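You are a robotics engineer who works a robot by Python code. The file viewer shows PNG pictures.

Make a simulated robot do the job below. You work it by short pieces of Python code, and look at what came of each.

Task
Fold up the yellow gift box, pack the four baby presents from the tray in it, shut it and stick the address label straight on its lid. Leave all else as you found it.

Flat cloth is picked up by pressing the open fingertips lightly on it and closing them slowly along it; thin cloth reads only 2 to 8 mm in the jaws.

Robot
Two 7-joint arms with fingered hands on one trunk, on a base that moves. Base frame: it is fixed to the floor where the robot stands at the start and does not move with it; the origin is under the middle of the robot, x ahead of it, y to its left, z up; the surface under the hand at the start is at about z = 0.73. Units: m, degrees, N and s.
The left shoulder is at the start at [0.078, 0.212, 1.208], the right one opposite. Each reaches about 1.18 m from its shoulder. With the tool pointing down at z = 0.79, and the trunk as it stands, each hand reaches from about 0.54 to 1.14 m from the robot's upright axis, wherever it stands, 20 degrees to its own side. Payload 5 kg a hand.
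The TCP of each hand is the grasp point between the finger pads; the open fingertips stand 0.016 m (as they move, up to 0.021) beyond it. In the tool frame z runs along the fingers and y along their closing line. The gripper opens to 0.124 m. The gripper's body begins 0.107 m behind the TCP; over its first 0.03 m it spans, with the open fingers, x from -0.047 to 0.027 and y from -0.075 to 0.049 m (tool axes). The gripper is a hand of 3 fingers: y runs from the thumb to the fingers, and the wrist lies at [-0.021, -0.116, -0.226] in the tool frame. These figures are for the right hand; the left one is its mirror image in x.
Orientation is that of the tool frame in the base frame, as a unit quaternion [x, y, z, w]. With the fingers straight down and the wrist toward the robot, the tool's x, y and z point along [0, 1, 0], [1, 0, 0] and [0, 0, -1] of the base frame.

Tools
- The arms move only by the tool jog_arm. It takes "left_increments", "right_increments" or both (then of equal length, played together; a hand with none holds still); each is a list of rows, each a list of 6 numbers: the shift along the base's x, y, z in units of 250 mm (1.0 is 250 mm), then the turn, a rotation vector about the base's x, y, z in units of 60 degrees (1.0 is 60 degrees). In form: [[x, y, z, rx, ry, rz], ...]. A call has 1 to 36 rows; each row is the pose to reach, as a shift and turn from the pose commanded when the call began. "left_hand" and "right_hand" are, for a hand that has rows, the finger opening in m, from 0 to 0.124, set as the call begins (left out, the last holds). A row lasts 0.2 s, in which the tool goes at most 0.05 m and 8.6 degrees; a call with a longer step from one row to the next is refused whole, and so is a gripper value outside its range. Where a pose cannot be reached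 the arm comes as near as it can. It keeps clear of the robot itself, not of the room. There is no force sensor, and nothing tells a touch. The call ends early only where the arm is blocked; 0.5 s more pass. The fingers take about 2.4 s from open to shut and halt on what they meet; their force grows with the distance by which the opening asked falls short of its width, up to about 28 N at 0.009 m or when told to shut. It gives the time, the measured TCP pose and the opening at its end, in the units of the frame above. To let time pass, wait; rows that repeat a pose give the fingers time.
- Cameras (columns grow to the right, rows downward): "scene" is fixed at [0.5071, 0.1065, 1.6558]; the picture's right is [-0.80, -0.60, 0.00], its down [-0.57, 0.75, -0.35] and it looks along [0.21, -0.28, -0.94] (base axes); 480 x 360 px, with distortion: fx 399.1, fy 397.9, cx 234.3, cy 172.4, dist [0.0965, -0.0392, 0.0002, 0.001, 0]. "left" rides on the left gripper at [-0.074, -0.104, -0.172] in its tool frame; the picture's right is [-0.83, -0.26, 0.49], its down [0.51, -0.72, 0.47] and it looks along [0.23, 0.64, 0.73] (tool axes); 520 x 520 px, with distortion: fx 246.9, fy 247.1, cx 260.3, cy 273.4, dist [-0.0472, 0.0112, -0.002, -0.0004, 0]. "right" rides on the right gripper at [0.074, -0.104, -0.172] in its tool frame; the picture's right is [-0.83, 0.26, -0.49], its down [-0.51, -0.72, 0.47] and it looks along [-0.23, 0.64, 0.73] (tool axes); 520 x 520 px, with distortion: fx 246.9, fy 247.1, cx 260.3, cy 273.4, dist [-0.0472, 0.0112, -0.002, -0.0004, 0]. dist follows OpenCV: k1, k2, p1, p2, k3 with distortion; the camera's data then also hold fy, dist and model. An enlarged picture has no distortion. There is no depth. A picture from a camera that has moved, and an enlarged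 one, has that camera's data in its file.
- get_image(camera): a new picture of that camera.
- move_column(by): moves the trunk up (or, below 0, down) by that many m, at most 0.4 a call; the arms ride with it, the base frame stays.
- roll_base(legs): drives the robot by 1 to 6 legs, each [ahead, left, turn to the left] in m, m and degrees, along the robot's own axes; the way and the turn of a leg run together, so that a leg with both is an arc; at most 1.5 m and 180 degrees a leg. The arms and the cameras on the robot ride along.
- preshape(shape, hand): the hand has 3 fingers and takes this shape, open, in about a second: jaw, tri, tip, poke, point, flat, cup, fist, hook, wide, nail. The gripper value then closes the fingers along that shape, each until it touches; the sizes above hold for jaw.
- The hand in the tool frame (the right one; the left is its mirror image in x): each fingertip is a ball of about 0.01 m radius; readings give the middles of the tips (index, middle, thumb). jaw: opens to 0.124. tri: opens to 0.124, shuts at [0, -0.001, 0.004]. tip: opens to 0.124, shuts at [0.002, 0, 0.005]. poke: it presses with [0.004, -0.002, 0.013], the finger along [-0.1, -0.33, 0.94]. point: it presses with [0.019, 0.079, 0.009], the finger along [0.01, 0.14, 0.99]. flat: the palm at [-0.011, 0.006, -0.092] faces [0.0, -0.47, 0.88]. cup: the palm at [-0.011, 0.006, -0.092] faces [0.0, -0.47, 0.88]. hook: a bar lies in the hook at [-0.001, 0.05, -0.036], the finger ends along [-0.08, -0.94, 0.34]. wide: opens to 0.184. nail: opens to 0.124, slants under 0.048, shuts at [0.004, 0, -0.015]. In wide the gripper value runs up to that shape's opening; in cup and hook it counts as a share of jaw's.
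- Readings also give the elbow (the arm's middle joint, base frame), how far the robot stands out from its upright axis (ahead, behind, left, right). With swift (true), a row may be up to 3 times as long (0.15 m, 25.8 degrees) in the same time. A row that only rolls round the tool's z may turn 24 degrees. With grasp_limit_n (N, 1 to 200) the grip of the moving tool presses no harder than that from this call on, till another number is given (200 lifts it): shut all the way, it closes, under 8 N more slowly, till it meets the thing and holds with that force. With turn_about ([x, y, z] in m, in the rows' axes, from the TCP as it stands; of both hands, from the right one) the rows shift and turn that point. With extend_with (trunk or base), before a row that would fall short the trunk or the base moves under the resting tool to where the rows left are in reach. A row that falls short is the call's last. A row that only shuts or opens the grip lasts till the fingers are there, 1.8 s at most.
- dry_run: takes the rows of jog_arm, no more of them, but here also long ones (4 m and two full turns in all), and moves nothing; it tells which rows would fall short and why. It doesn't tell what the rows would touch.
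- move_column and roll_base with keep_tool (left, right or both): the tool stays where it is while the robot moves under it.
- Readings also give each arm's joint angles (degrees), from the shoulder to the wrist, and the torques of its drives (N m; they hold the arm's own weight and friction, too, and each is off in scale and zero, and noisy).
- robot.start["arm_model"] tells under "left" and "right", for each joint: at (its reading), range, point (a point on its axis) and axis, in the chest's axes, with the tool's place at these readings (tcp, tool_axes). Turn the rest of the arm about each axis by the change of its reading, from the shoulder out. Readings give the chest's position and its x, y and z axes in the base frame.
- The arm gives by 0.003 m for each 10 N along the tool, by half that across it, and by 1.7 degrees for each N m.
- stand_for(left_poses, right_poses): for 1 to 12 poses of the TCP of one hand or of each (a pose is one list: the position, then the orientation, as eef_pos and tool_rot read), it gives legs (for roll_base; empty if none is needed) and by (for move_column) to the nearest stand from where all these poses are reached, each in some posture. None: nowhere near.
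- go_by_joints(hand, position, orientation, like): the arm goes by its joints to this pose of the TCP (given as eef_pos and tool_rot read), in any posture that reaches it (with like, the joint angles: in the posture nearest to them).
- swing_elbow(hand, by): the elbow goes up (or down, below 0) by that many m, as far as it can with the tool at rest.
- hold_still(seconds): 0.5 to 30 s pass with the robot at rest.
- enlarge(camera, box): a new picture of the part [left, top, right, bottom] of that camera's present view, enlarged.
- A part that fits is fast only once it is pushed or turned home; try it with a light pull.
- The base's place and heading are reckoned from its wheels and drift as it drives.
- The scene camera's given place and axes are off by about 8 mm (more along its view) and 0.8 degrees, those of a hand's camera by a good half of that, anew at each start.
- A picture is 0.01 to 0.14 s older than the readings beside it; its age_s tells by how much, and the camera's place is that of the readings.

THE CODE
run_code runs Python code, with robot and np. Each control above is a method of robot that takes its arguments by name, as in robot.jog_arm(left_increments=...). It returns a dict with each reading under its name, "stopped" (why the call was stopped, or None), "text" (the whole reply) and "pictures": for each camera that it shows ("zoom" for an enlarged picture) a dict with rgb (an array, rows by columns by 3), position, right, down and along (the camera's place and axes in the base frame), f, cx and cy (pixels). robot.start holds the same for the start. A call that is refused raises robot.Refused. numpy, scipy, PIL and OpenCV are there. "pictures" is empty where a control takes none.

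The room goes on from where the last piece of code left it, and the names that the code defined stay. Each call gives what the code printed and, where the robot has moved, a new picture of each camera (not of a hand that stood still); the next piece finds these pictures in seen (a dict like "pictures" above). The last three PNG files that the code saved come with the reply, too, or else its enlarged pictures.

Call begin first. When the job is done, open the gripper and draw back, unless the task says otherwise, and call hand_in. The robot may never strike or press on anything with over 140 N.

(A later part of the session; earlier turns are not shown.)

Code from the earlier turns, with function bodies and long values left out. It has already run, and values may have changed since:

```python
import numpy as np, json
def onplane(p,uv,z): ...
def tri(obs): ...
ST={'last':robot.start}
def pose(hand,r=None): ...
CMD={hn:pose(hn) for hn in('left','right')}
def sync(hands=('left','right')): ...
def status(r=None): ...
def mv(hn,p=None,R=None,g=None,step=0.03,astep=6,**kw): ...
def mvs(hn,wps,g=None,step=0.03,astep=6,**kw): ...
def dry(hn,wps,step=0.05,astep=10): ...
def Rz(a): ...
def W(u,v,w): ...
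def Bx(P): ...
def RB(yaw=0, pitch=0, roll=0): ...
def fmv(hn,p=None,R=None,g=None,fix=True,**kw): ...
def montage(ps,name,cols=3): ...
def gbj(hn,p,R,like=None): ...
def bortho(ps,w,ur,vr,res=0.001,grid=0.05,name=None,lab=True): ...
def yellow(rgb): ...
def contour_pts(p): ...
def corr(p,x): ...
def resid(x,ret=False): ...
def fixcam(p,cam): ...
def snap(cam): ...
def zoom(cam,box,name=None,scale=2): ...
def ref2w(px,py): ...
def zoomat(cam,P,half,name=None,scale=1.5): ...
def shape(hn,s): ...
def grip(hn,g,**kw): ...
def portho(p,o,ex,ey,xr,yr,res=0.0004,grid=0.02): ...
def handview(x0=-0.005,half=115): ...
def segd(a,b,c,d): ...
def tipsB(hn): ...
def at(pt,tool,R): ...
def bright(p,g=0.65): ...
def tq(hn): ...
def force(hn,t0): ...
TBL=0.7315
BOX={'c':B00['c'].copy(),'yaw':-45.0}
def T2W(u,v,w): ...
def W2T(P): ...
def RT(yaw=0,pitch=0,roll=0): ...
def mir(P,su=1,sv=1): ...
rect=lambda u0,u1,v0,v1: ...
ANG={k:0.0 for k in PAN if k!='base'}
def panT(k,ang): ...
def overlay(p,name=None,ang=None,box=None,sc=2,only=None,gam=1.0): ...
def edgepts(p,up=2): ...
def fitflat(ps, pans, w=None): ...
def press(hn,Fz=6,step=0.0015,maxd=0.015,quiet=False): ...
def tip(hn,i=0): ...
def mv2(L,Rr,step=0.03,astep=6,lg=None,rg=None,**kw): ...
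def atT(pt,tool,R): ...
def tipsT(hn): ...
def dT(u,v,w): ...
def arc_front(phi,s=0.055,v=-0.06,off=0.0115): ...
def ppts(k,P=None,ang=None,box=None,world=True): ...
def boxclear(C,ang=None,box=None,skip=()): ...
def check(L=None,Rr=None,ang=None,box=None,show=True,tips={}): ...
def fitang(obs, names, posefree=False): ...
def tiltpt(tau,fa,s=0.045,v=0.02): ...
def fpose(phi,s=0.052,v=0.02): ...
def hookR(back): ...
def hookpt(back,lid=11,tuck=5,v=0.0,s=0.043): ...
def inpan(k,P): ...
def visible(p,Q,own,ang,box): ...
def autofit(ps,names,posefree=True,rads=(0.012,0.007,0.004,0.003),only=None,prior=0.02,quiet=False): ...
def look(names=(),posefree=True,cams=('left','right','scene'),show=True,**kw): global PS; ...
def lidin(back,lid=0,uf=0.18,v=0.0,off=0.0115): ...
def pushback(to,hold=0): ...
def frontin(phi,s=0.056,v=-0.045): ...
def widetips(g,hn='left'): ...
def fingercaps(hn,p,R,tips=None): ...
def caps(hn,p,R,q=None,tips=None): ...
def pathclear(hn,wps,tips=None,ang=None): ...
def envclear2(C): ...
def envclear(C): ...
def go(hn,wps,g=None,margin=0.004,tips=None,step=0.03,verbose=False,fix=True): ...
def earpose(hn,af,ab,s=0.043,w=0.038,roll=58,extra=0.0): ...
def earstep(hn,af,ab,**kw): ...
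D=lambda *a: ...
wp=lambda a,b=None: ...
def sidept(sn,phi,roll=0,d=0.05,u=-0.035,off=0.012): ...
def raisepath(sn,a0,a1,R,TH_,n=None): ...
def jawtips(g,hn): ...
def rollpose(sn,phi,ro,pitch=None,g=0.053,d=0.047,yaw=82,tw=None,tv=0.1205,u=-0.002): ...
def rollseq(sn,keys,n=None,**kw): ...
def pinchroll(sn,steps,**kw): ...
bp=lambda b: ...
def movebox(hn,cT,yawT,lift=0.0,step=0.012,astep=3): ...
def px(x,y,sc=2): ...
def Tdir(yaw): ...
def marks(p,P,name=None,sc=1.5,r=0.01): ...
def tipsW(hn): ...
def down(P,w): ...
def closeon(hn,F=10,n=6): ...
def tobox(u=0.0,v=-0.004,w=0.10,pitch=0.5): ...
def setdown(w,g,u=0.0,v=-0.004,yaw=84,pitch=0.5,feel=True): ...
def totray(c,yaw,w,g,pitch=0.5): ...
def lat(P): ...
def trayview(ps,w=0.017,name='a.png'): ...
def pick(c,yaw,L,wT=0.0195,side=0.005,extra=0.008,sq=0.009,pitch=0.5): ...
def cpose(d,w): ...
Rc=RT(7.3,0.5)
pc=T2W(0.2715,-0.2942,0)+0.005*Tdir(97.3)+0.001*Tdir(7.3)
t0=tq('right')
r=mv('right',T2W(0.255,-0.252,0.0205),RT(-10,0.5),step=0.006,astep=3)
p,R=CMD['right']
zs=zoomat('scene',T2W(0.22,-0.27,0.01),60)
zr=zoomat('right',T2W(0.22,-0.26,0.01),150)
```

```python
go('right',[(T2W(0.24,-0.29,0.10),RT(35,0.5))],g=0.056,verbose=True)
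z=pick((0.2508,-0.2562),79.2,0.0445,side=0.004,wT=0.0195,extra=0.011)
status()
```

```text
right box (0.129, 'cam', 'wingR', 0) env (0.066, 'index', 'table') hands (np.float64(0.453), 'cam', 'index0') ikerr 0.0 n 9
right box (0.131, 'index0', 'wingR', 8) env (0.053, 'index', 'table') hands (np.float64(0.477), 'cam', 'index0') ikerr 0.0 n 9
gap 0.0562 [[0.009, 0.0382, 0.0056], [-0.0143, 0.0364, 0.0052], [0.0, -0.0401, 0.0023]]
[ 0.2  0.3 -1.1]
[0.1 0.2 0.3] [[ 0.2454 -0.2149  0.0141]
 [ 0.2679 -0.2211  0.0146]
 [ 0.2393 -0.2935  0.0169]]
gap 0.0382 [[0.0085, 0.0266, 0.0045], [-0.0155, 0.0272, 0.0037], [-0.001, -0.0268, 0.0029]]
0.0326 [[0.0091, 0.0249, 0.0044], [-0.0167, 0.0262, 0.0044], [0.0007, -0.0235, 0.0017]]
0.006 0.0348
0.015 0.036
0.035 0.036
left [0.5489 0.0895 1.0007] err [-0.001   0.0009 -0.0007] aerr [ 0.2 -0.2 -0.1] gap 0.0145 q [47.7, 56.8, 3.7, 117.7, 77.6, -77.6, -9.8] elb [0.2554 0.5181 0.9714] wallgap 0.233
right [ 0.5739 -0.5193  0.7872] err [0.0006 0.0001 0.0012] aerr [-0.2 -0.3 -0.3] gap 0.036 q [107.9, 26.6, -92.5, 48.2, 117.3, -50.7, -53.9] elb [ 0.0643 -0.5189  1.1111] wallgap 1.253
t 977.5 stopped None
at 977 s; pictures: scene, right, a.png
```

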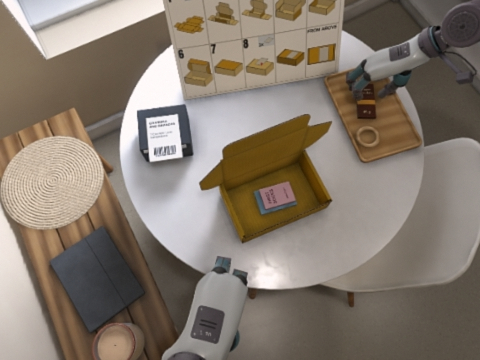

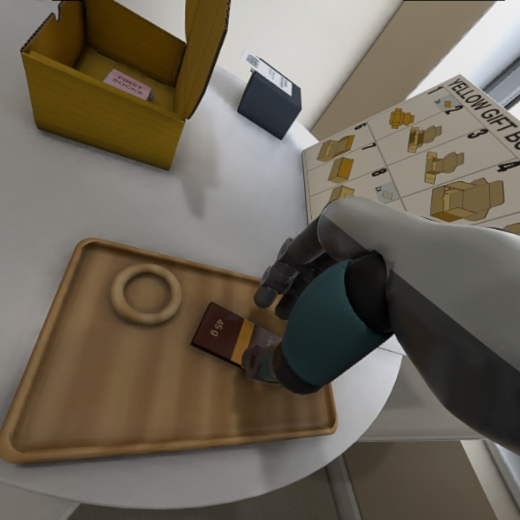

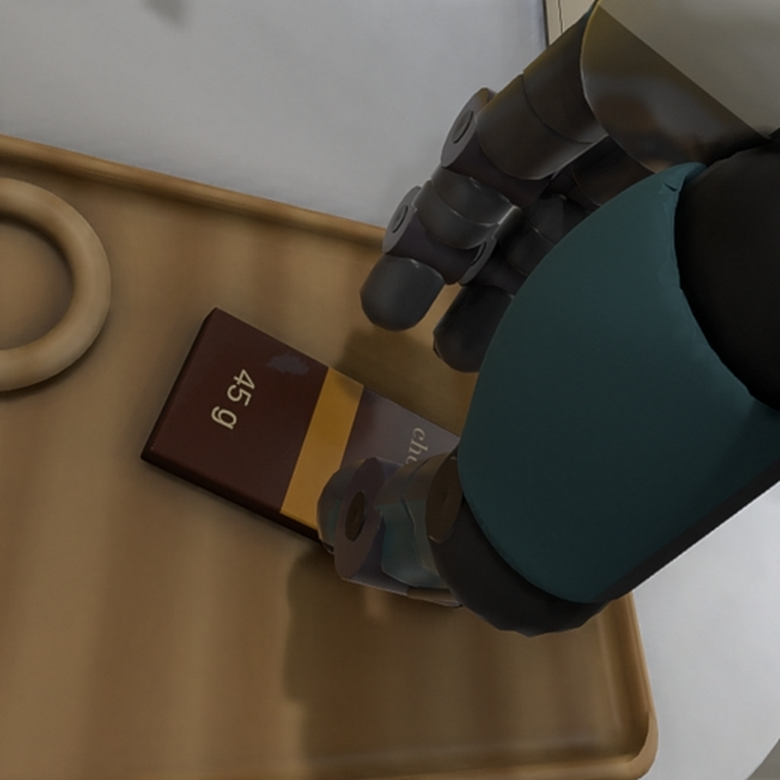

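```python
Q=np.array([W2T(onplane(z,px(x,y,1.5),TBL+0.0163)) for x,y in [(217,308),(146,452),(331,368),(281,513)]]); print(Q.round(4))
ax=(Q[2]+Q[3]-Q[0]-Q[1])[:2]; ax/=np.linalg.norm(ax); yc=float(np.degrees(np.arctan2(ax[1],ax[0]))); cc=Q[:2,:2].mean(0)+0.049*ax; print(cc,yc)
p,R=CMD['right']; mv('right',p+[0,0,0.02],R)
shape('right','nail'); sync(['right']); grip('right',0.054); grip('right',0.048)
ft=np.array(ST['last']['right_fingertips']); NM=(ft[0]+ft[2])/2
pit=-float(np.degrees(np.arctan2(ft[2,2]-ft[0,2],ft[0,1]-ft[2,1]))); print(NM,pit)
Rn=RT(yc+90,pit)
fmv('right',T2W(cc[0],cc[1],0.034)-Rn.apply(NM),Rn); print(tipsT('right').round(4))
z=zoomat('right',T2W(cc[0],cc[1],0.02),70); a1=marks(z,list(down(tipsW('right')[[0,2]],0.0163))+list(tipsW('right')[[0,2]]),None,1.5)
z=zoomat('scene',T2W(cc[0],cc[1],0.02),30); a2=marks(z,list(down(tipsW('right')[[0,2]],0.0163))+list(tipsW('right')[[0,2]]),None,1.5); montage([a1,a2],'a.png',2)
```

```text
[[ 0.2111 -0.2276  0.0163]
 [ 0.202  -0.2718  0.0163]
 [ 0.2482 -0.2343  0.0163]
 [ 0.2398 -0.2781  0.0163]]
[ 0.2549 -0.258 ] -9.72469044755647
nail [[0.0004, 0.0712, 0.0024], [-0.0132, -0.0032, -0.0523], [-0.0005, -0.0718, 0.0021]] 0.1133 None
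gap 0.0544 [[0.003, 0.0353, -0.0088], [-0.0122, -0.0041, -0.0565], [0.0023, -0.037, -0.0112]]
gap 0.0477 [[0.0029, 0.0328, -0.0153], [-0.0131, -0.0038, -0.0569], [0.0023, -0.0343, -0.0163]]
[ 0.0026 -0.0007 -0.0158] 0.8538232223279756
[[ 0.2593 -0.2237  0.0334]
 [ 0.2686 -0.2648  0.0752]
 [ 0.2481 -0.2912  0.0354]]
at 985 s; pictures: scene, right, a.png
```

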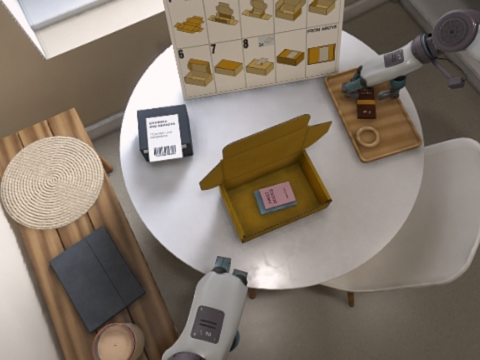

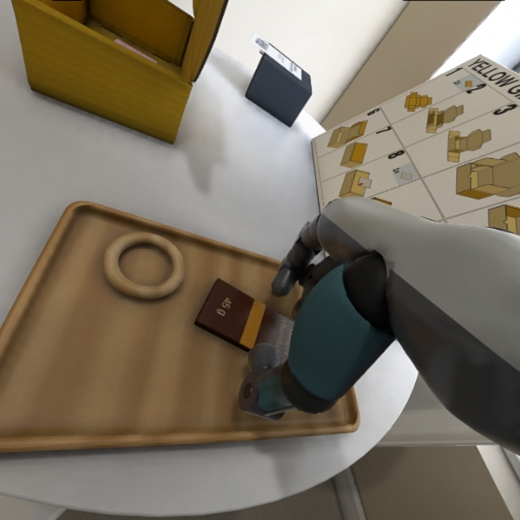

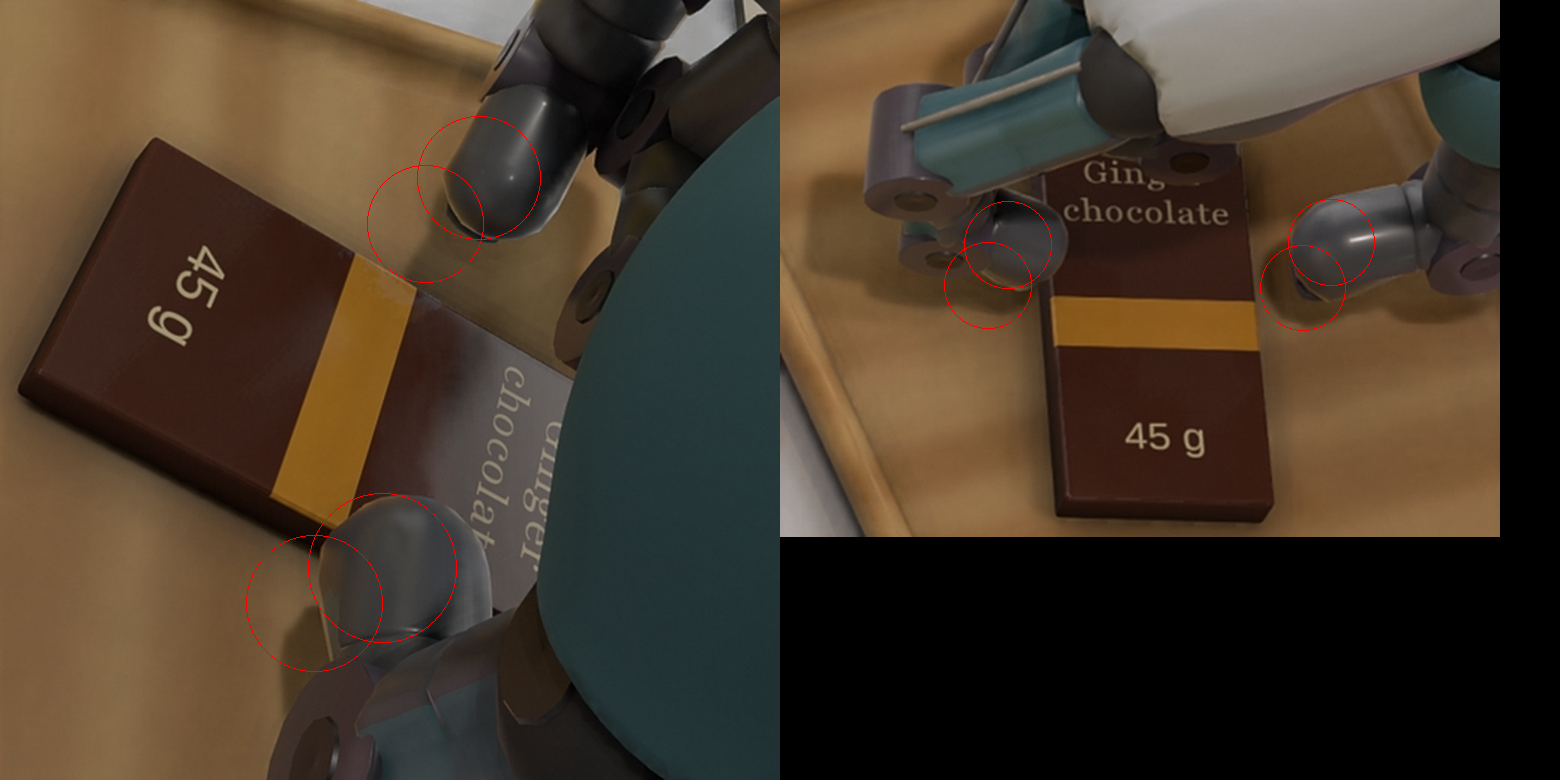

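```python
P=T2W(cc[0],cc[1],0)-0.003*Tdir(yc)
t0=tq('right'); mv('right',P+[0,0,0.020]-Rn.apply(NM),Rn,step=0.005); print(force('right',t0))
press('right',1.8,step=0.0012,maxd=0.012)
r=closeon('right',7); g0=r['right_finger_gap']
z0=zoomat('right',T2W(cc[0],cc[1],0.02),70)
p,R=CMD['right']
for h in (0.008,0.016,0.035):
    r=mv('right',p+[0,0,h],R,step=0.004); print(h,r['right_finger_gap'],r['right_fingertips'])
    if r['right_finger_gap']<g0-0.008: break
z1=zoomat('right',pose('right')[0],90); z2=zoomat('scene',pose('right')[0],35); montage([z0,z1,z2],'a.png',3)
```

```text
[-0.1 -0.7  0.6]
press right [(0.0006, 0.0009, 0.1), (-0.0006, 0.0011, -0.2), (-0.0018, 0.0015, 1.3), (-0.003, 0.0025, 3.2)] tips w [0.0146 0.0563 0.0159]
gap 0.0415 [[0.0038, 0.0296, -0.0147], [-0.0131, -0.0038, -0.0569], [0.0028, -0.031, -0.0159]]
gaps [0.0415, 0.0403] tips [[0.0038, 0.0296, -0.0147], [-0.0123, -0.0037, -0.0685], [0.0028, -0.0306, -0.0165]]
0.008 0.04 [[0.0038, 0.0296, -0.0147], [-0.0136, -0.0025, -0.0713], [0.0028, -0.0306, -0.0165]]
0.016 0.04 [[0.0038, 0.0296, -0.0147], [-0.0136, -0.0025, -0.0713], [0.0028, -0.0306, -0.0165]]
0.035 0.04 [[0.0038, 0.0296, -0.0147], [-0.0136, -0.0025, -0.0713], [0.0028, -0.0306, -0.0165]]
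at 994 s; pictures: scene, right, a.png
```

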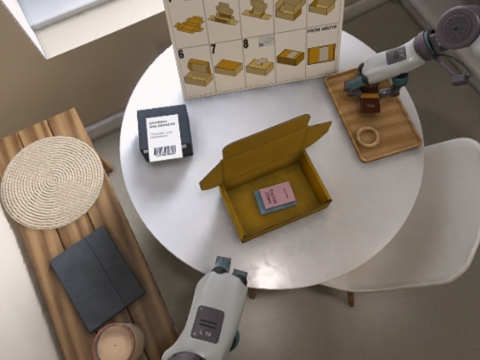

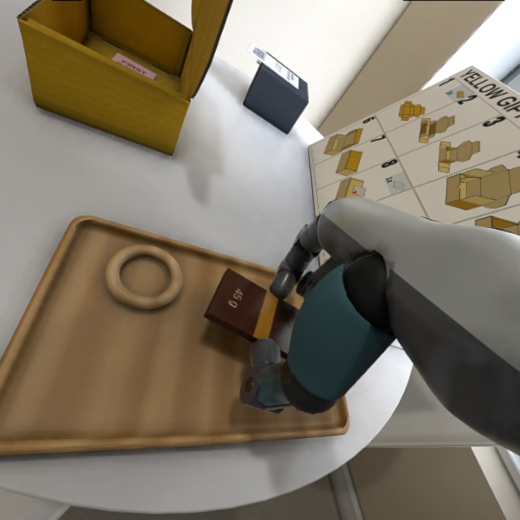

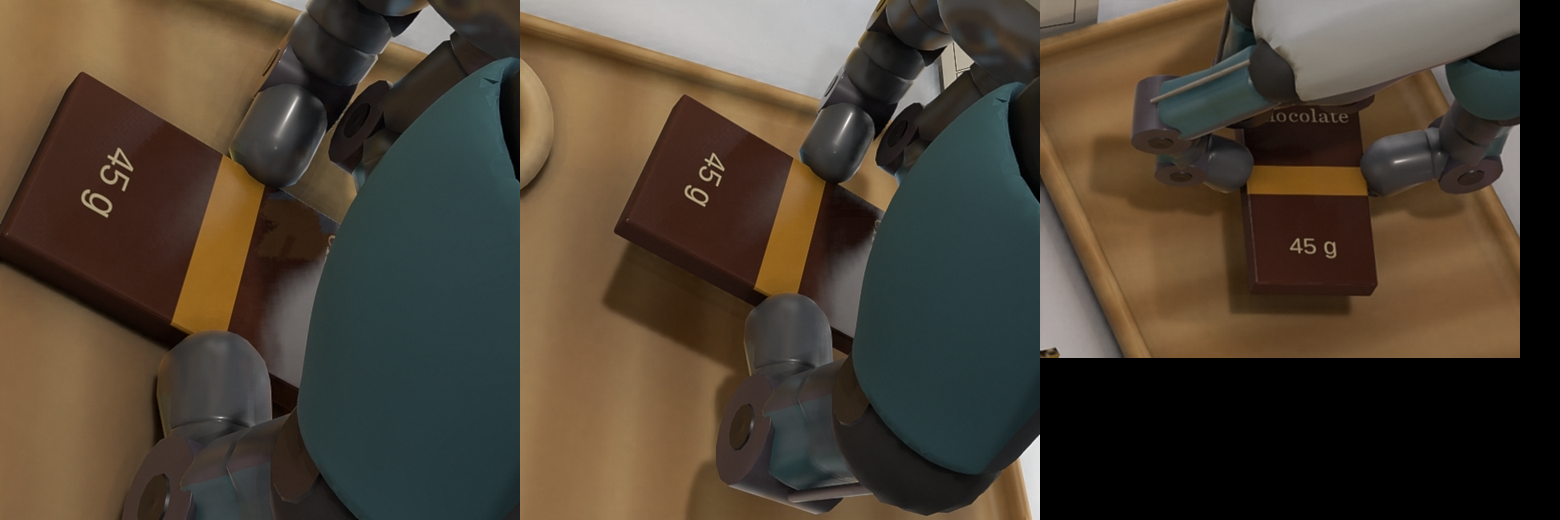

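```python
def atn(u,v,w,R): return W(u,v,w)-R.apply(NM)
p,R=CMD['right']; q=W2T(p)
go('right',[(T2W(q[0]-0.02,q[1]-0.02,0.10),R),(T2W(0.10,-0.28,0.11),R),(atn(-0.05,-0.22,0.125,RB(70,pit)),RB(70,pit)),(atn(-0.02,-0.05,0.12,RB(84,pit)),RB(84,pit)),(atn(0.0,-0.006,0.10,RB(84,pit)),RB(84,pit))],verbose=True,step=0.015)
print(ST['last']['right_finger_gap'])
for ro in (0,-5,5):
    R=RB(86,pit,ro); check(Rr=(atn(0.007,-0.006,0.038,R),R))
look(['front','back','lid'],prior=0.1,show=False)
zl=zoomat('left',W(0,0,0.06),70); zr=zoomat('right',W(0,0,0.06),130); montage([bright(zl),bright(zr)],'a.png',2)
```

```text
right box (0.021, 'wrist', 'tuck', 37) env (0.048, 'index', 'table') hands (np.float64(0.194), 'palm', 'middle0') ikerr 0.0002 n 38
0.0396
  left env 0.077 fore/wall box [(0.216, 'middle0', 'tuck'), (0.233, 'index0', 'tuck')]
  right q=[106, 9, -96, 56, 111, -47, -49] elbz=1.09 env 0.102 palm/table box [(-0.003, 'wrist', 'tuck'), (0.012, 'w2', 'tuck')] | hands 0.228 ('index', 'palm')
  left env 0.077 fore/wall box [(0.216, 'middle0', 'tuck'), (0.233, 'index0', 'tuck')]
  right q=[107, 10, -98, 61, 107, -42, -45] elbz=1.10 env 0.102 palm/table box [(0.007, 'wrist', 'tuck'), (0.017, 'thumb0', 'stripR')] | hands 0.222 ('index', 'palm')
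  left env 0.077 fore/wall box [(0.216, 'middle0', 'tuck'), (0.233, 'index0', 'tuck')]
  right q=[105, 7, -94, 51, 115, -52, -51] elbz=1.08 env 0.101 palm/table box [(-0.015, 'wrist', 'tuck'), (-0.002, 'w2', 'tuck')] | hands 0.235 ('index', 'palm')
{'front': 88.5, 'back': 87.8, 'lid': 2.9} T [0.0259 0.0261] 14.47 n 595 med mm 0.99
at 1003 s; pictures: scene, right, a.png
```

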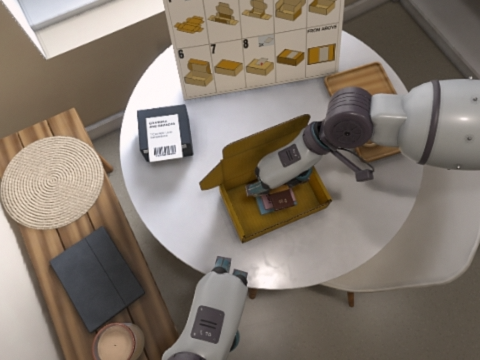

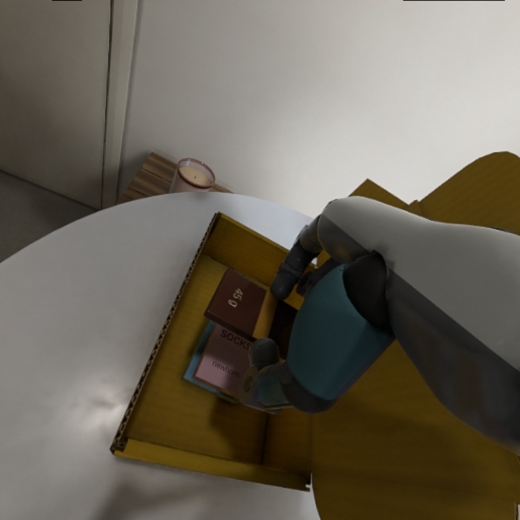

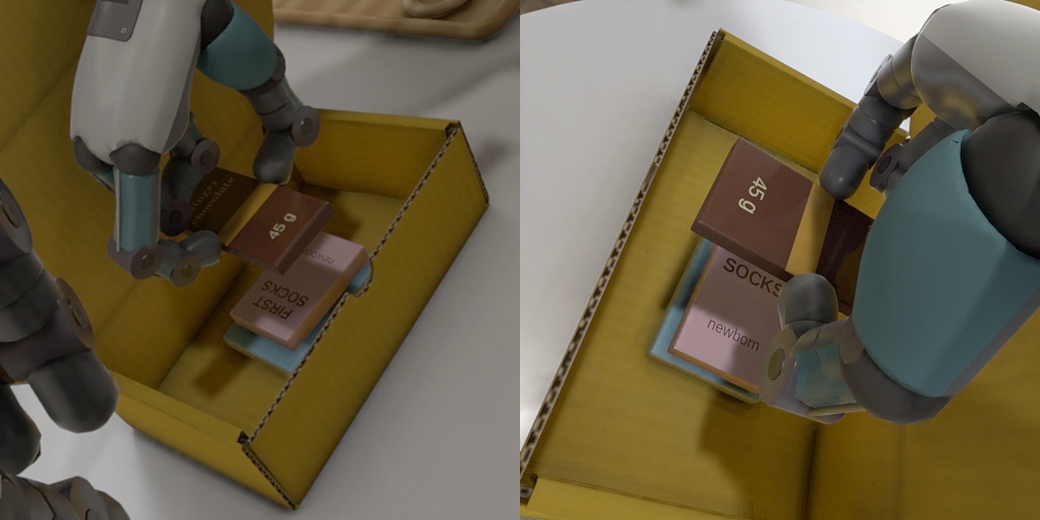

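```python
for n,a,b in [('bar FR',(328,204),(173,220)),('bar FL',(277,262),(218,138)),('stripe R',(278,188),(268,277)),('stripe L',(228,243),(294,184)),('sock FR',(364,247),(150,351))]:
    X,e=tri([(zl,a),(zr,b)]); print(n,Bx(X).round(4),e)
for a in [(364,247),(289,342),(231,313)]: print(Bx(onplane(zl,a,TBL+0.028)).round(4))
print(tipsB('right').round(4))
```

```text
bar FR [-0.0522 -0.021   0.0979] [0.0004 0.0004]
bar FL [-0.0469  0.0207  0.0995] [0.0002 0.0002]
stripe R [-0.011  -0.0272  0.095 ] [0.001 0.001]
stripe L [-0.0085  0.0165  0.0987] [0.0006 0.0006]
sock FR [-0.0283 -0.0466  0.0235] [0.0007 0.0007]
[-0.0312 -0.0436  0.028 ]
[-0.0246  0.0295  0.028 ]
[0.0251 0.0238 0.028 ]
[[ 0.0012  0.0247  0.0981]
 [ 0.0153 -0.0098  0.1542]
 [-0.0051 -0.0352  0.0988]]
at 1003 s; pictures: none, as the robot has not moved
```

```python
R=RB(86,pit,-4)
go('right',[(atn(0.007,-0.008,0.09,R),R),(atn(0.007,-0.008,0.043,R),R)],margin=0.0,verbose=True,step=0.012)
press('right',1.5,step=0.0015,maxd=0.0075)
grip('right',0.058,grasp_limit_n=200)
p,R=CMD['right']; mvs('right',[(p+[0,0,0.02],R),(atn(0.0,-0.008,0.12,R),R)],step=0.012)
look(['front','back','lid'],prior=0.1,show=False)
zl=zoomat('left',W(0,0,0.04),70); zr=zoomat('right',W(0,0,0.04),130); montage([bright(zl),bright(zr)],'a.png',2)
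```

```text
right box (0.007, 'wrist', 'tuck', 4) env (0.03, 'index', 'table') hands (np.float64(0.2), 'palm', 'middle0') ikerr 0.0001 n 5
press right [(0.0259, -0.0011, 0.6), (0.0244, -0.0024, -0.4), (0.0229, -0.0029, -0.2), (0.0214, -0.0003, 3.0)] tips w [0.0358 0.0931 0.0361]
gap 0.0595 [[0.001, 0.0455, -0.0029], [-0.0127, -0.0038, -0.0575], [-0.0005, -0.0404, -0.0081]]
{'front': 89.4, 'back': 88.1, 'lid': 2.2} T [0.0248 0.0268] 14.55 n 574 med mm 0.8
at 1012 s; pictures: scene, right, a.png
```

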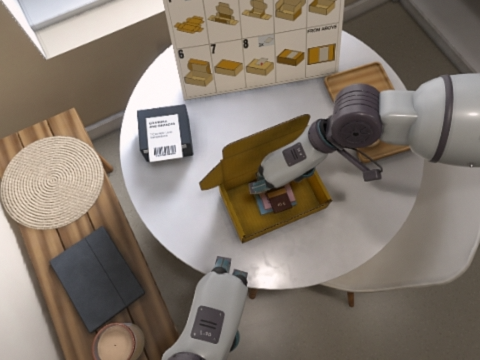

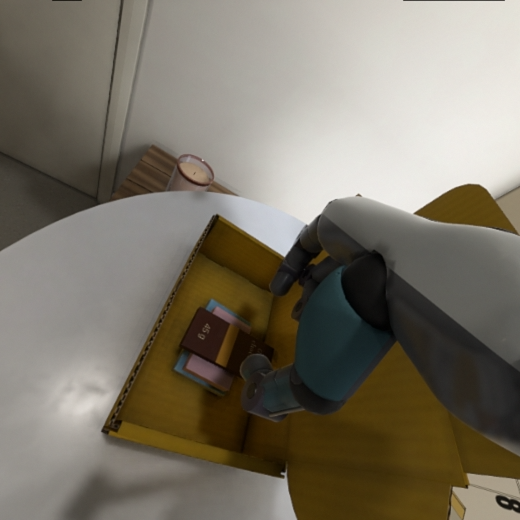

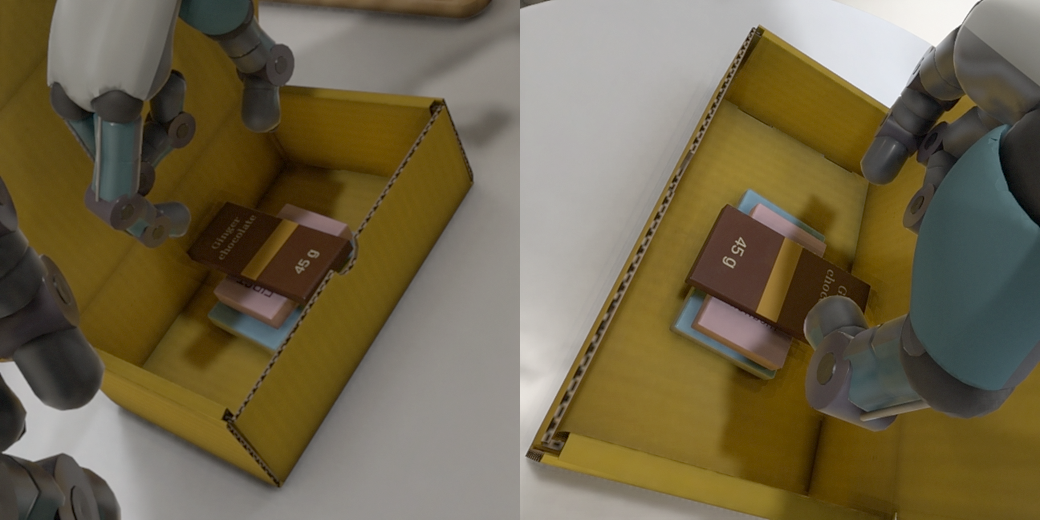

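```python
Rr_=RT(80,1.0)
go('right',[(atn(-0.03,-0.06,0.135,RB(84,1)),RB(84,1)),(atn(-0.05,-0.22,0.135,RB(70,1)),RB(70,1)),(T2W(0.13,-0.30,0.10),Rr_)],g=0.022,verbose=True)
zs=zoomat('scene',T2W(0.22,-0.27,0.01),60); zr=zoomat('right',T2W(0.16,-0.25,0.01),110)
trayview([zs,zr],0.0105); print(ST['last']['right_fingertips'])
```

```text
right box (0.038, 'palm', 'tuck', 0) env (0.094, 'thumb', 'table') hands (np.float64(0.186), 'palm', 'middle0') ikerr 0.0002 n 26
[[0.0049, 0.021, -0.0139], [-0.0127, -0.0038, -0.0575], [0.0029, -0.0218, -0.0161]]
at 1015 s; pictures: scene, right, a.png
```

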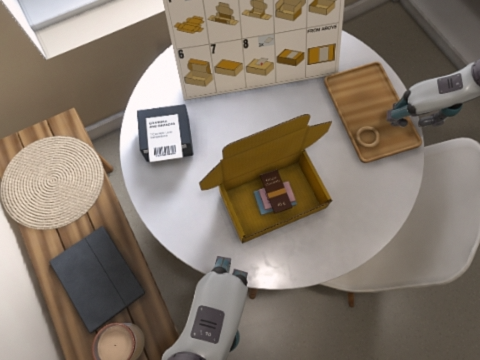

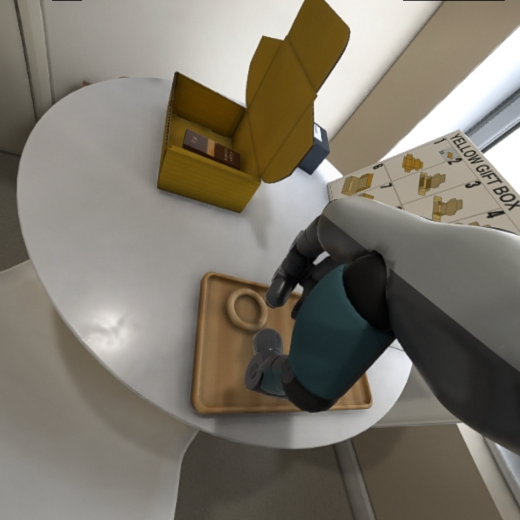

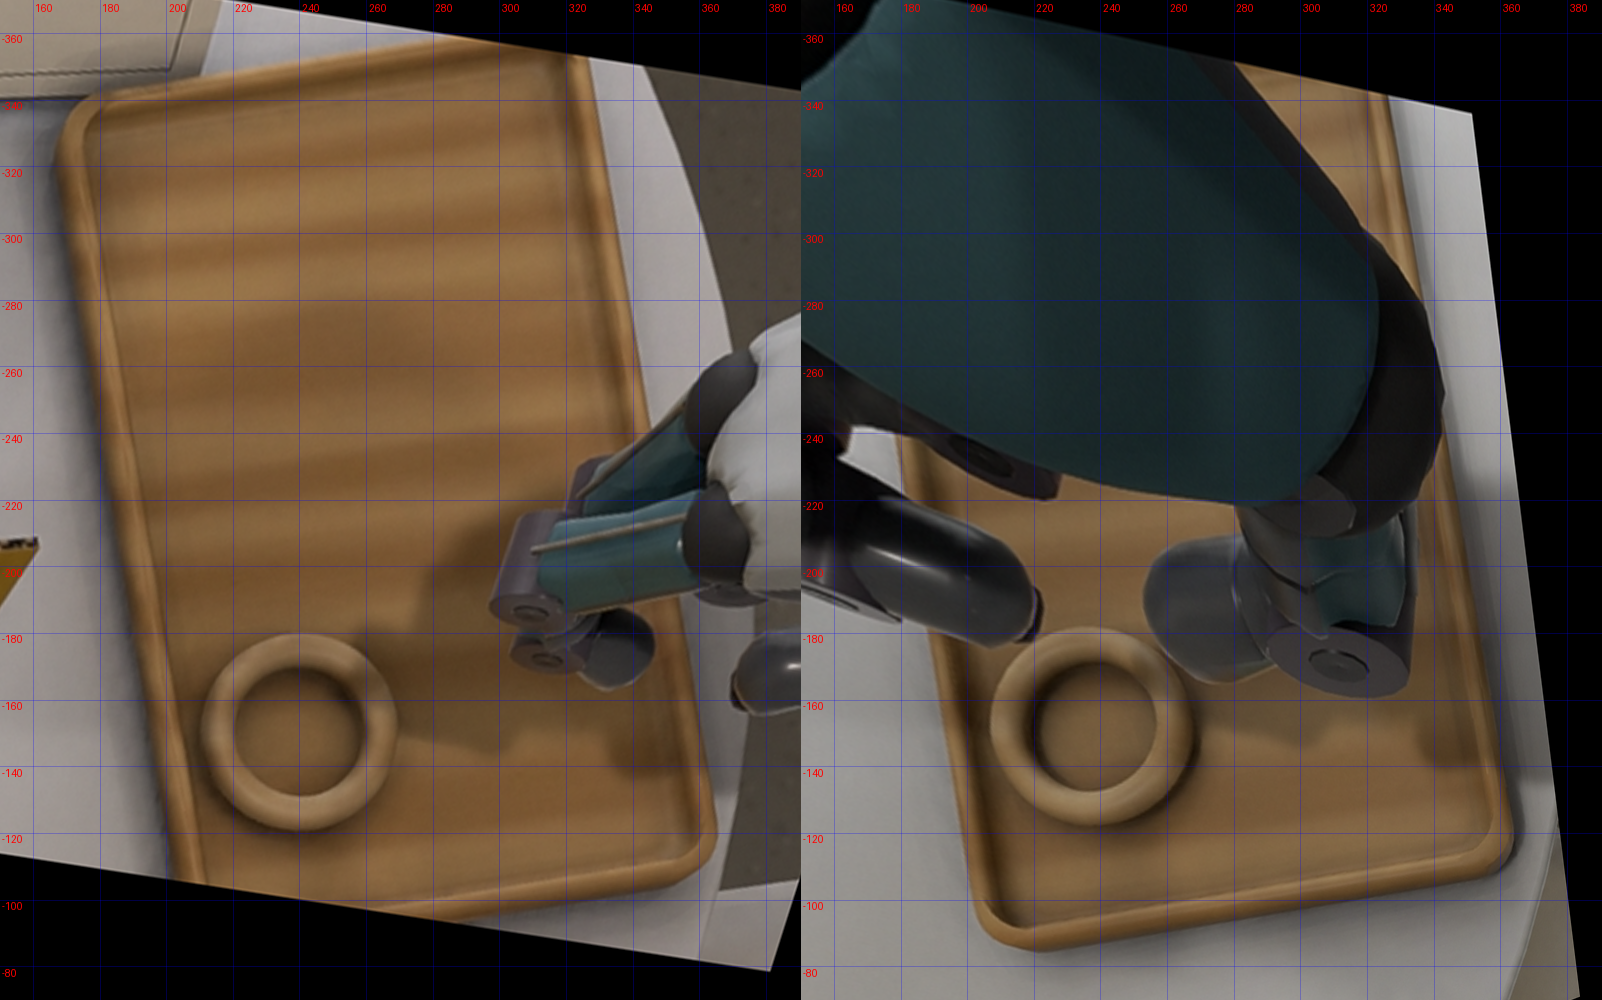

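```python
ft=np.array(ST['last']['right_fingertips']); NM=(ft[0]+ft[2])/2; Rr_=RT(80,2.0)
P=T2W(0.151,-0.238,0)-0.0255*Tdir(80)+0.003*Tdir(170)
fmv('right',P+[0,0,0.04]-Rr_.apply(NM),Rr_)
t0=tq('right'); mv('right',P+[0,0,0.020]-Rr_.apply(NM),Rr_,step=0.005); print(force('right',t0))
press('right',1.8,step=0.0012,maxd=0.010)
z0=zoomat('right',P+[0,0,0.01],80)
r=closeon('right',7); g0=r['right_finger_gap']
p,R=CMD['right']
for h in (0.008,0.016,0.035):
    r=mv('right',p+[0,0,h],R,step=0.004); print(h,r['right_finger_gap'],r['right_fingertips'])
z1=zoomat('right',pose('right')[0],90); z2=zoomat('scene',pose('right')[0],35); montage([z0,z1,z2],'a.png',3)
```

```text
[ 0.  -0.3  0.8]
press right [(0.0026, -0.0004, 1.0), (0.0014, -0.0008, -0.5), (0.0002, 0.0002, 1.2), (-0.001, 0.0011, 3.7)] tips w [0.0147 0.0575 0.0155]
gap 0.0105 [[0.0069, 0.0136, -0.0148], [-0.0127, -0.0038, -0.0575], [0.0029, -0.0172, -0.0162]]
gaps [0.0105, 0.0044, 0.0041] tips [[0.006, 0.01, -0.0147], [-0.0132, -0.0042, -0.0702], [0.002, -0.0143, -0.0172]]
0.008 0.0037 [[0.006, 0.01, -0.0147], [-0.0133, -0.0023, -0.071], [0.0023, -0.0124, -0.0166]]
0.016 0.0037 [[0.006, 0.01, -0.0147], [-0.0133, -0.0023, -0.071], [0.0023, -0.0124, -0.0166]]
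0.035 0.0037 [[0.006, 0.01, -0.0147], [-0.0133, -0.0023, -0.071], [0.0023, -0.0124, -0.0166]]
at 1026 s; pictures: scene, right, a.png
```

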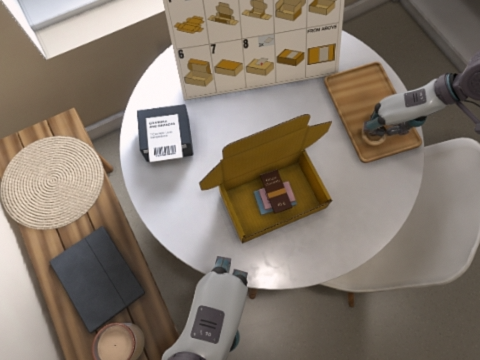

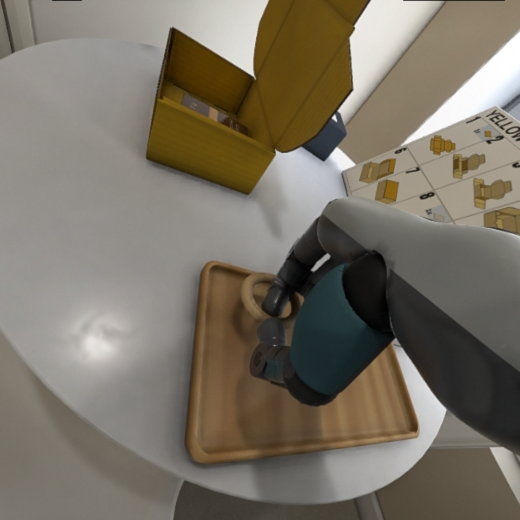

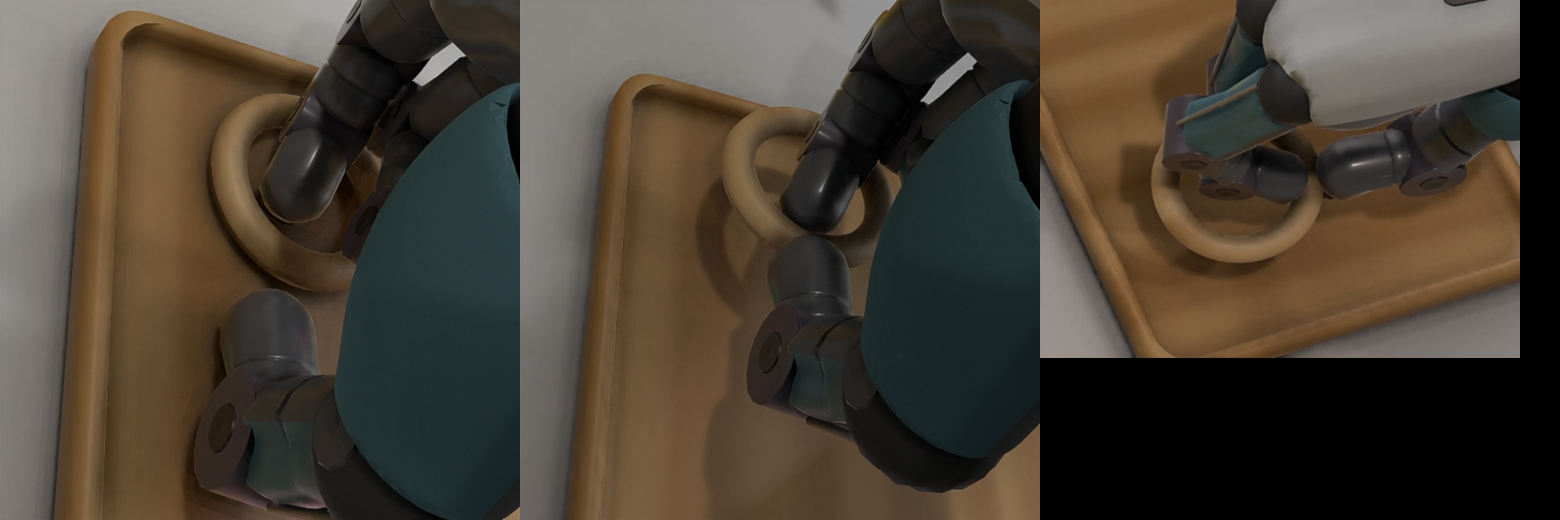

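```python
p,R=CMD['right']; q=W2T(p); Rq=RB(86,2)
go('right',[(T2W(q[0]-0.01,q[1]-0.01,0.10),R),(atn(-0.05,-0.22,0.125,RB(72,2)),RB(72,2)),(atn(-0.02,-0.07,0.12,Rq),Rq),(atn(-0.005,-0.0325,0.075,Rq),Rq)],verbose=True,step=0.015)
print(ST['last']['right_finger_gap'])
zl=zoomat('left',W(0,0,0.04),70); zr=zoomat('right',W(0,0,0.04),130); montage([bright(zl),bright(zr)],'b.png',2)
if ST['last']['right_finger_gap']>0.002:
    go('right',[(atn(-0.005,-0.0325,0.053,Rq),Rq)],margin=0.0,verbose=True,step=0.008)
    press('right',1.5,step=0.0015,maxd=0.0075)
zl=zoomat('left',W(0,0,0.04),70); zr=zoomat('right',W(0,0,0.04),130); montage([bright(zl),bright(zr)],'a.png',2)
```

```text
right box (0.031, 'w2', 'tuck', 29) env (0.049, 'index', 'table') hands (np.float64(0.219), 'palm', 'middle0') ikerr 0.0002 n 30
0.0023
right box (0.012, 'thumb0', 'stripR', 1) env (0.041, 'index', 'table') hands (np.float64(0.226), 'palm', 'index') ikerr 0.0001 n 2
press right [(0.035, -0.0008, 0.0), (0.0335, -0.0013, -0.2), (0.032, 0.0002, -0.5), (0.0305, -0.0003, 1.1)] tips w [0.0459 0.1011 0.0459]
at 1037 s; pictures: scene, right, b.png, a.png
```

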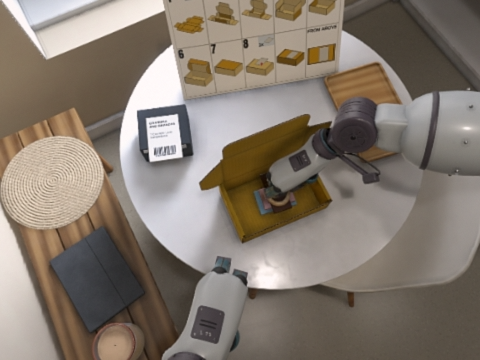

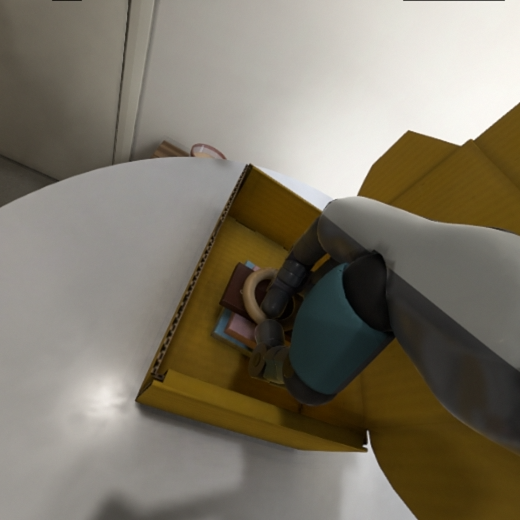

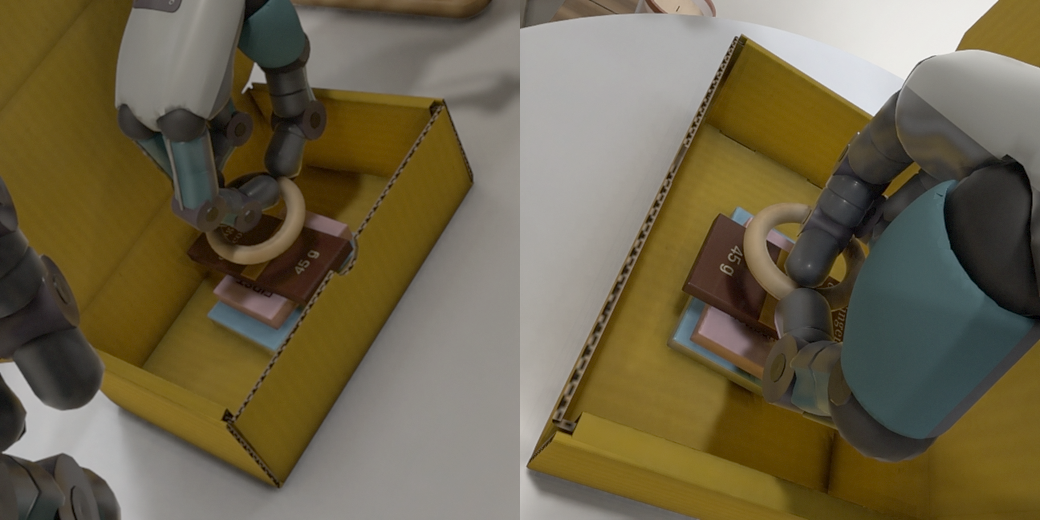

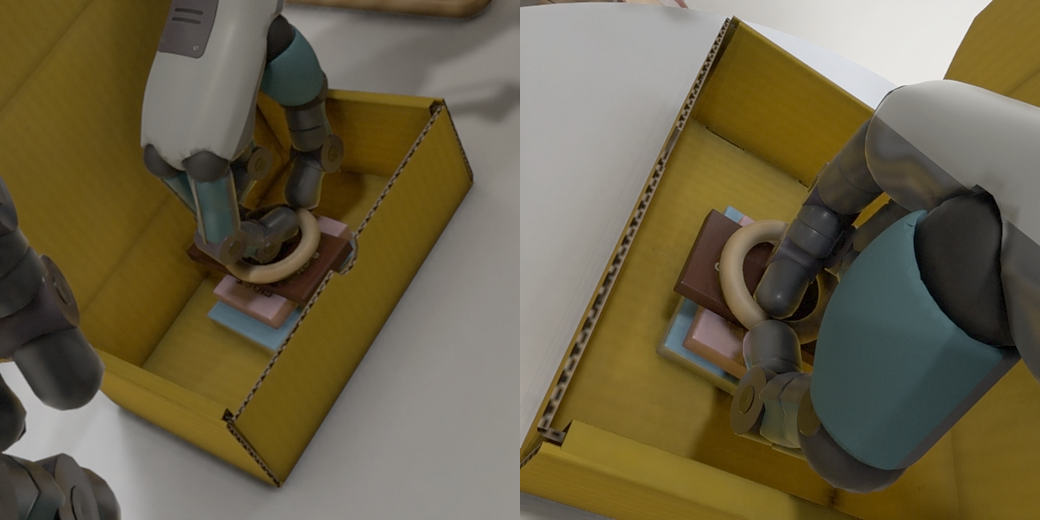

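```python
grip('right',0.02,grasp_limit_n=200)
p,R=CMD['right']; mvs('right',[(p+[0,0,0.025],R),(atn(-0.01,-0.04,0.12,R),R)],step=0.012)
go('right',[(W(-0.10,-0.20,0.15),RB(55,0))],verbose=True)
look(['front','back','lid','tuck','wingL','wingR'],prior=0.1,show=False)
zs=zoomat('scene',W(0,0,0.04),75); zr=zoomat('right',W(0,0,0.04),110); montage([bright(zs),bright(zr)],'a.png',2)
```

```text
gap 0.0194 [[0.0053, 0.0201, -0.0141], [-0.0127, -0.0043, -0.058], [0.0029, -0.0204, -0.0169]]
right box (0.043, 'palm', 'tuck', 0) env (0.111, 'index', 'table') hands (np.float64(0.207), 'palm', 'middle0') ikerr 0.0 n 13
{'front': 90.5, 'back': 88.6, 'lid': 1.6, 'tuck': 0.1, 'wingL': 16.1, 'wingR': -0.8} T [0.0258 0.0262] 14.54 n 717 med mm 0.83
at 1045 s; pictures: scene, right, a.png
```

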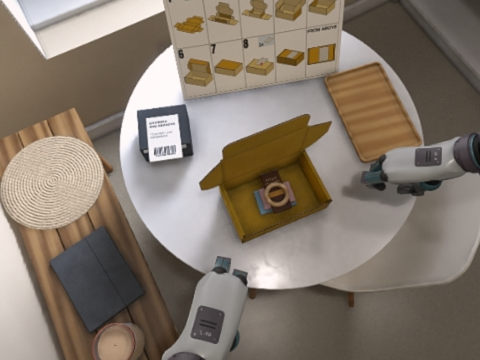

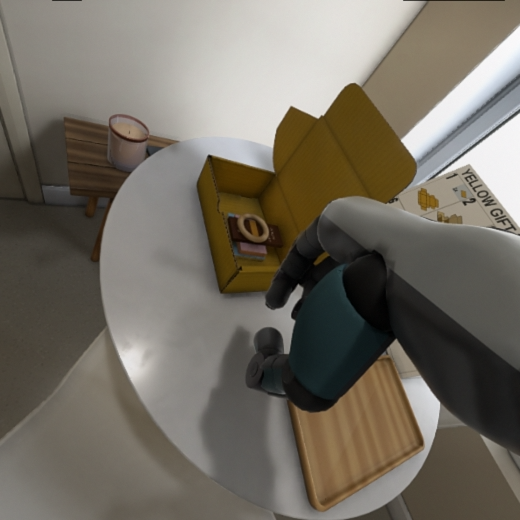

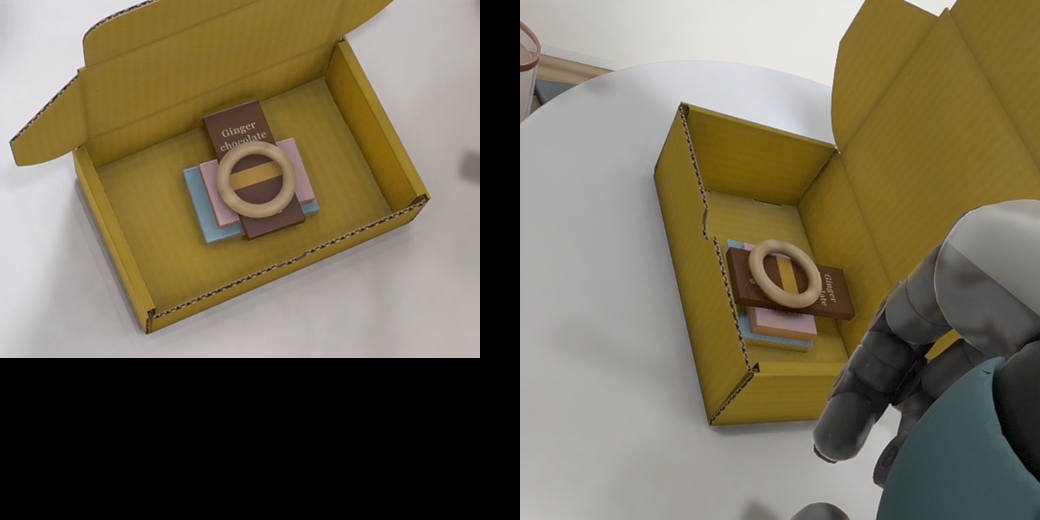

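```python
shape('right','jaw'); sync(['right']); grip('right',0.04)
shape('left','point'); sync(['left']); PL=tip('left',0)
def lidpt(s,v,off=0,**a):
    b=dict(ANG); b.update(a); return ppts('lid',[(0.135+s,v,off)],b)[0]
def tuckpt(th,d=0.047,v=-0.06,off=-0.012,**a):
    b=dict(ANG); b.update(a); b['tuck']=th; return ppts('tuck',[(0.264+d,v,off)],b)[0],b
Rh=RB(0,0,70); Ph=lidpt(0.10,-0.083); print(Bx(Ph), Rz(-BOX['yaw']).apply(Rh.apply(np.eye(3))).round(2))
Rf=RB(-25,5)
for th in (0,55,112):
    P,b=tuckpt(th); print(th,Bx(P).round(3)); check(L=(P-Rf.apply(PL),Rf),Rr=(Ph,Rh),ang=b,tips={'right':jawtips(0.003,'right')})
wps=[(W(-0.02,-0.26,0.22),RB(25,0,35)),(Ph-0.11*Rh.apply([0,0,1]),Rh),(Ph,Rh)]
print(pathclear('right',wps)); print(dry('right',wps))
```

```text
jaw [[0.0073, 0.0705, 0.0036], [-0.0153, 0.0644, 0.0056], [0.0006, -0.0682, 0.0034]] 0.1125 None
gap 0.041 [[0.008, 0.0303, 0.0056], [-0.016, 0.0299, 0.0051], [0.0001, -0.031, 0.0038]]
point [[-0.0199, 0.0793, -0.0013], [0.014, -0.009, -0.0628], [-0.0241, 0.052, -0.0281]] 0.0 None
[ 0.0683 -0.083   0.17  ] [[-0.    0.34  0.94]
 [ 1.   -0.    0.  ]
 [-0.    0.94 -0.34]]
0 [ 0.08  -0.06   0.246]
  left q=[81, 33, -30, 98, 49, -82, 8] elbz=0.95 env 0.250 fore/table box [(0.013, 'middle0', 'tuck'), (0.027, 'index0', 'tuck')]
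  right q=[120, 28, -120, 83, 114, 15, 60] elbz=1.18 env 0.151 fore/chair box [(0.022, 'palm', 'wingR'), (0.022, 'thumb0', 'wingR')] | hands 0.047 ('index', 'index')
55 [ 0.036 -0.06   0.236]
  left q=[76, 35, -29, 105, 49, -84, 11] elbz=0.94 env 0.230 fore/wall box [(0.027, 'middle0', 'tuck'), (0.044, 'index0', 'tuck')]
  right q=[120, 28, -120, 83, 114, 15, 60] elbz=1.18 env 0.151 fore/chair box [(0.022, 'palm', 'wingR'), (0.022, 'thumb0', 'wingR')] | hands 0.047 ('index', 'thumb')
112 [ 0.02  -0.06   0.192]
  left q=[71, 36, -28, 107, 47, -81, 10] elbz=0.91 env 0.225 fore/wall box [(0.043, 'middle0', 'tuck'), (0.049, 'index0', 'tuck')]
  right q=[120, 28, -120, 83, 114, 15, 60] elbz=1.18 env 0.151 fore/chair box [(0.022, 'palm', 'wingR'), (0.022, 'thumb0', 'wingR')] | hands 0.023 ('index', 'thumb')
((0.017, 'middle', 'wingR', 21), (0.13, 'fore', 'chair'), (np.float64(0.265), 'thumb', 'index'), np.float64(0.00019518521768644906), 27)
every row is in reach
right fingertips at the last pose, as now bent (base frame): [[0.661, -0.28, 0.906], [0.657, -0.287, 0.883], [0.606, -0.252, 0.899]]
at 1050 s; pictures: scene, right, left
```

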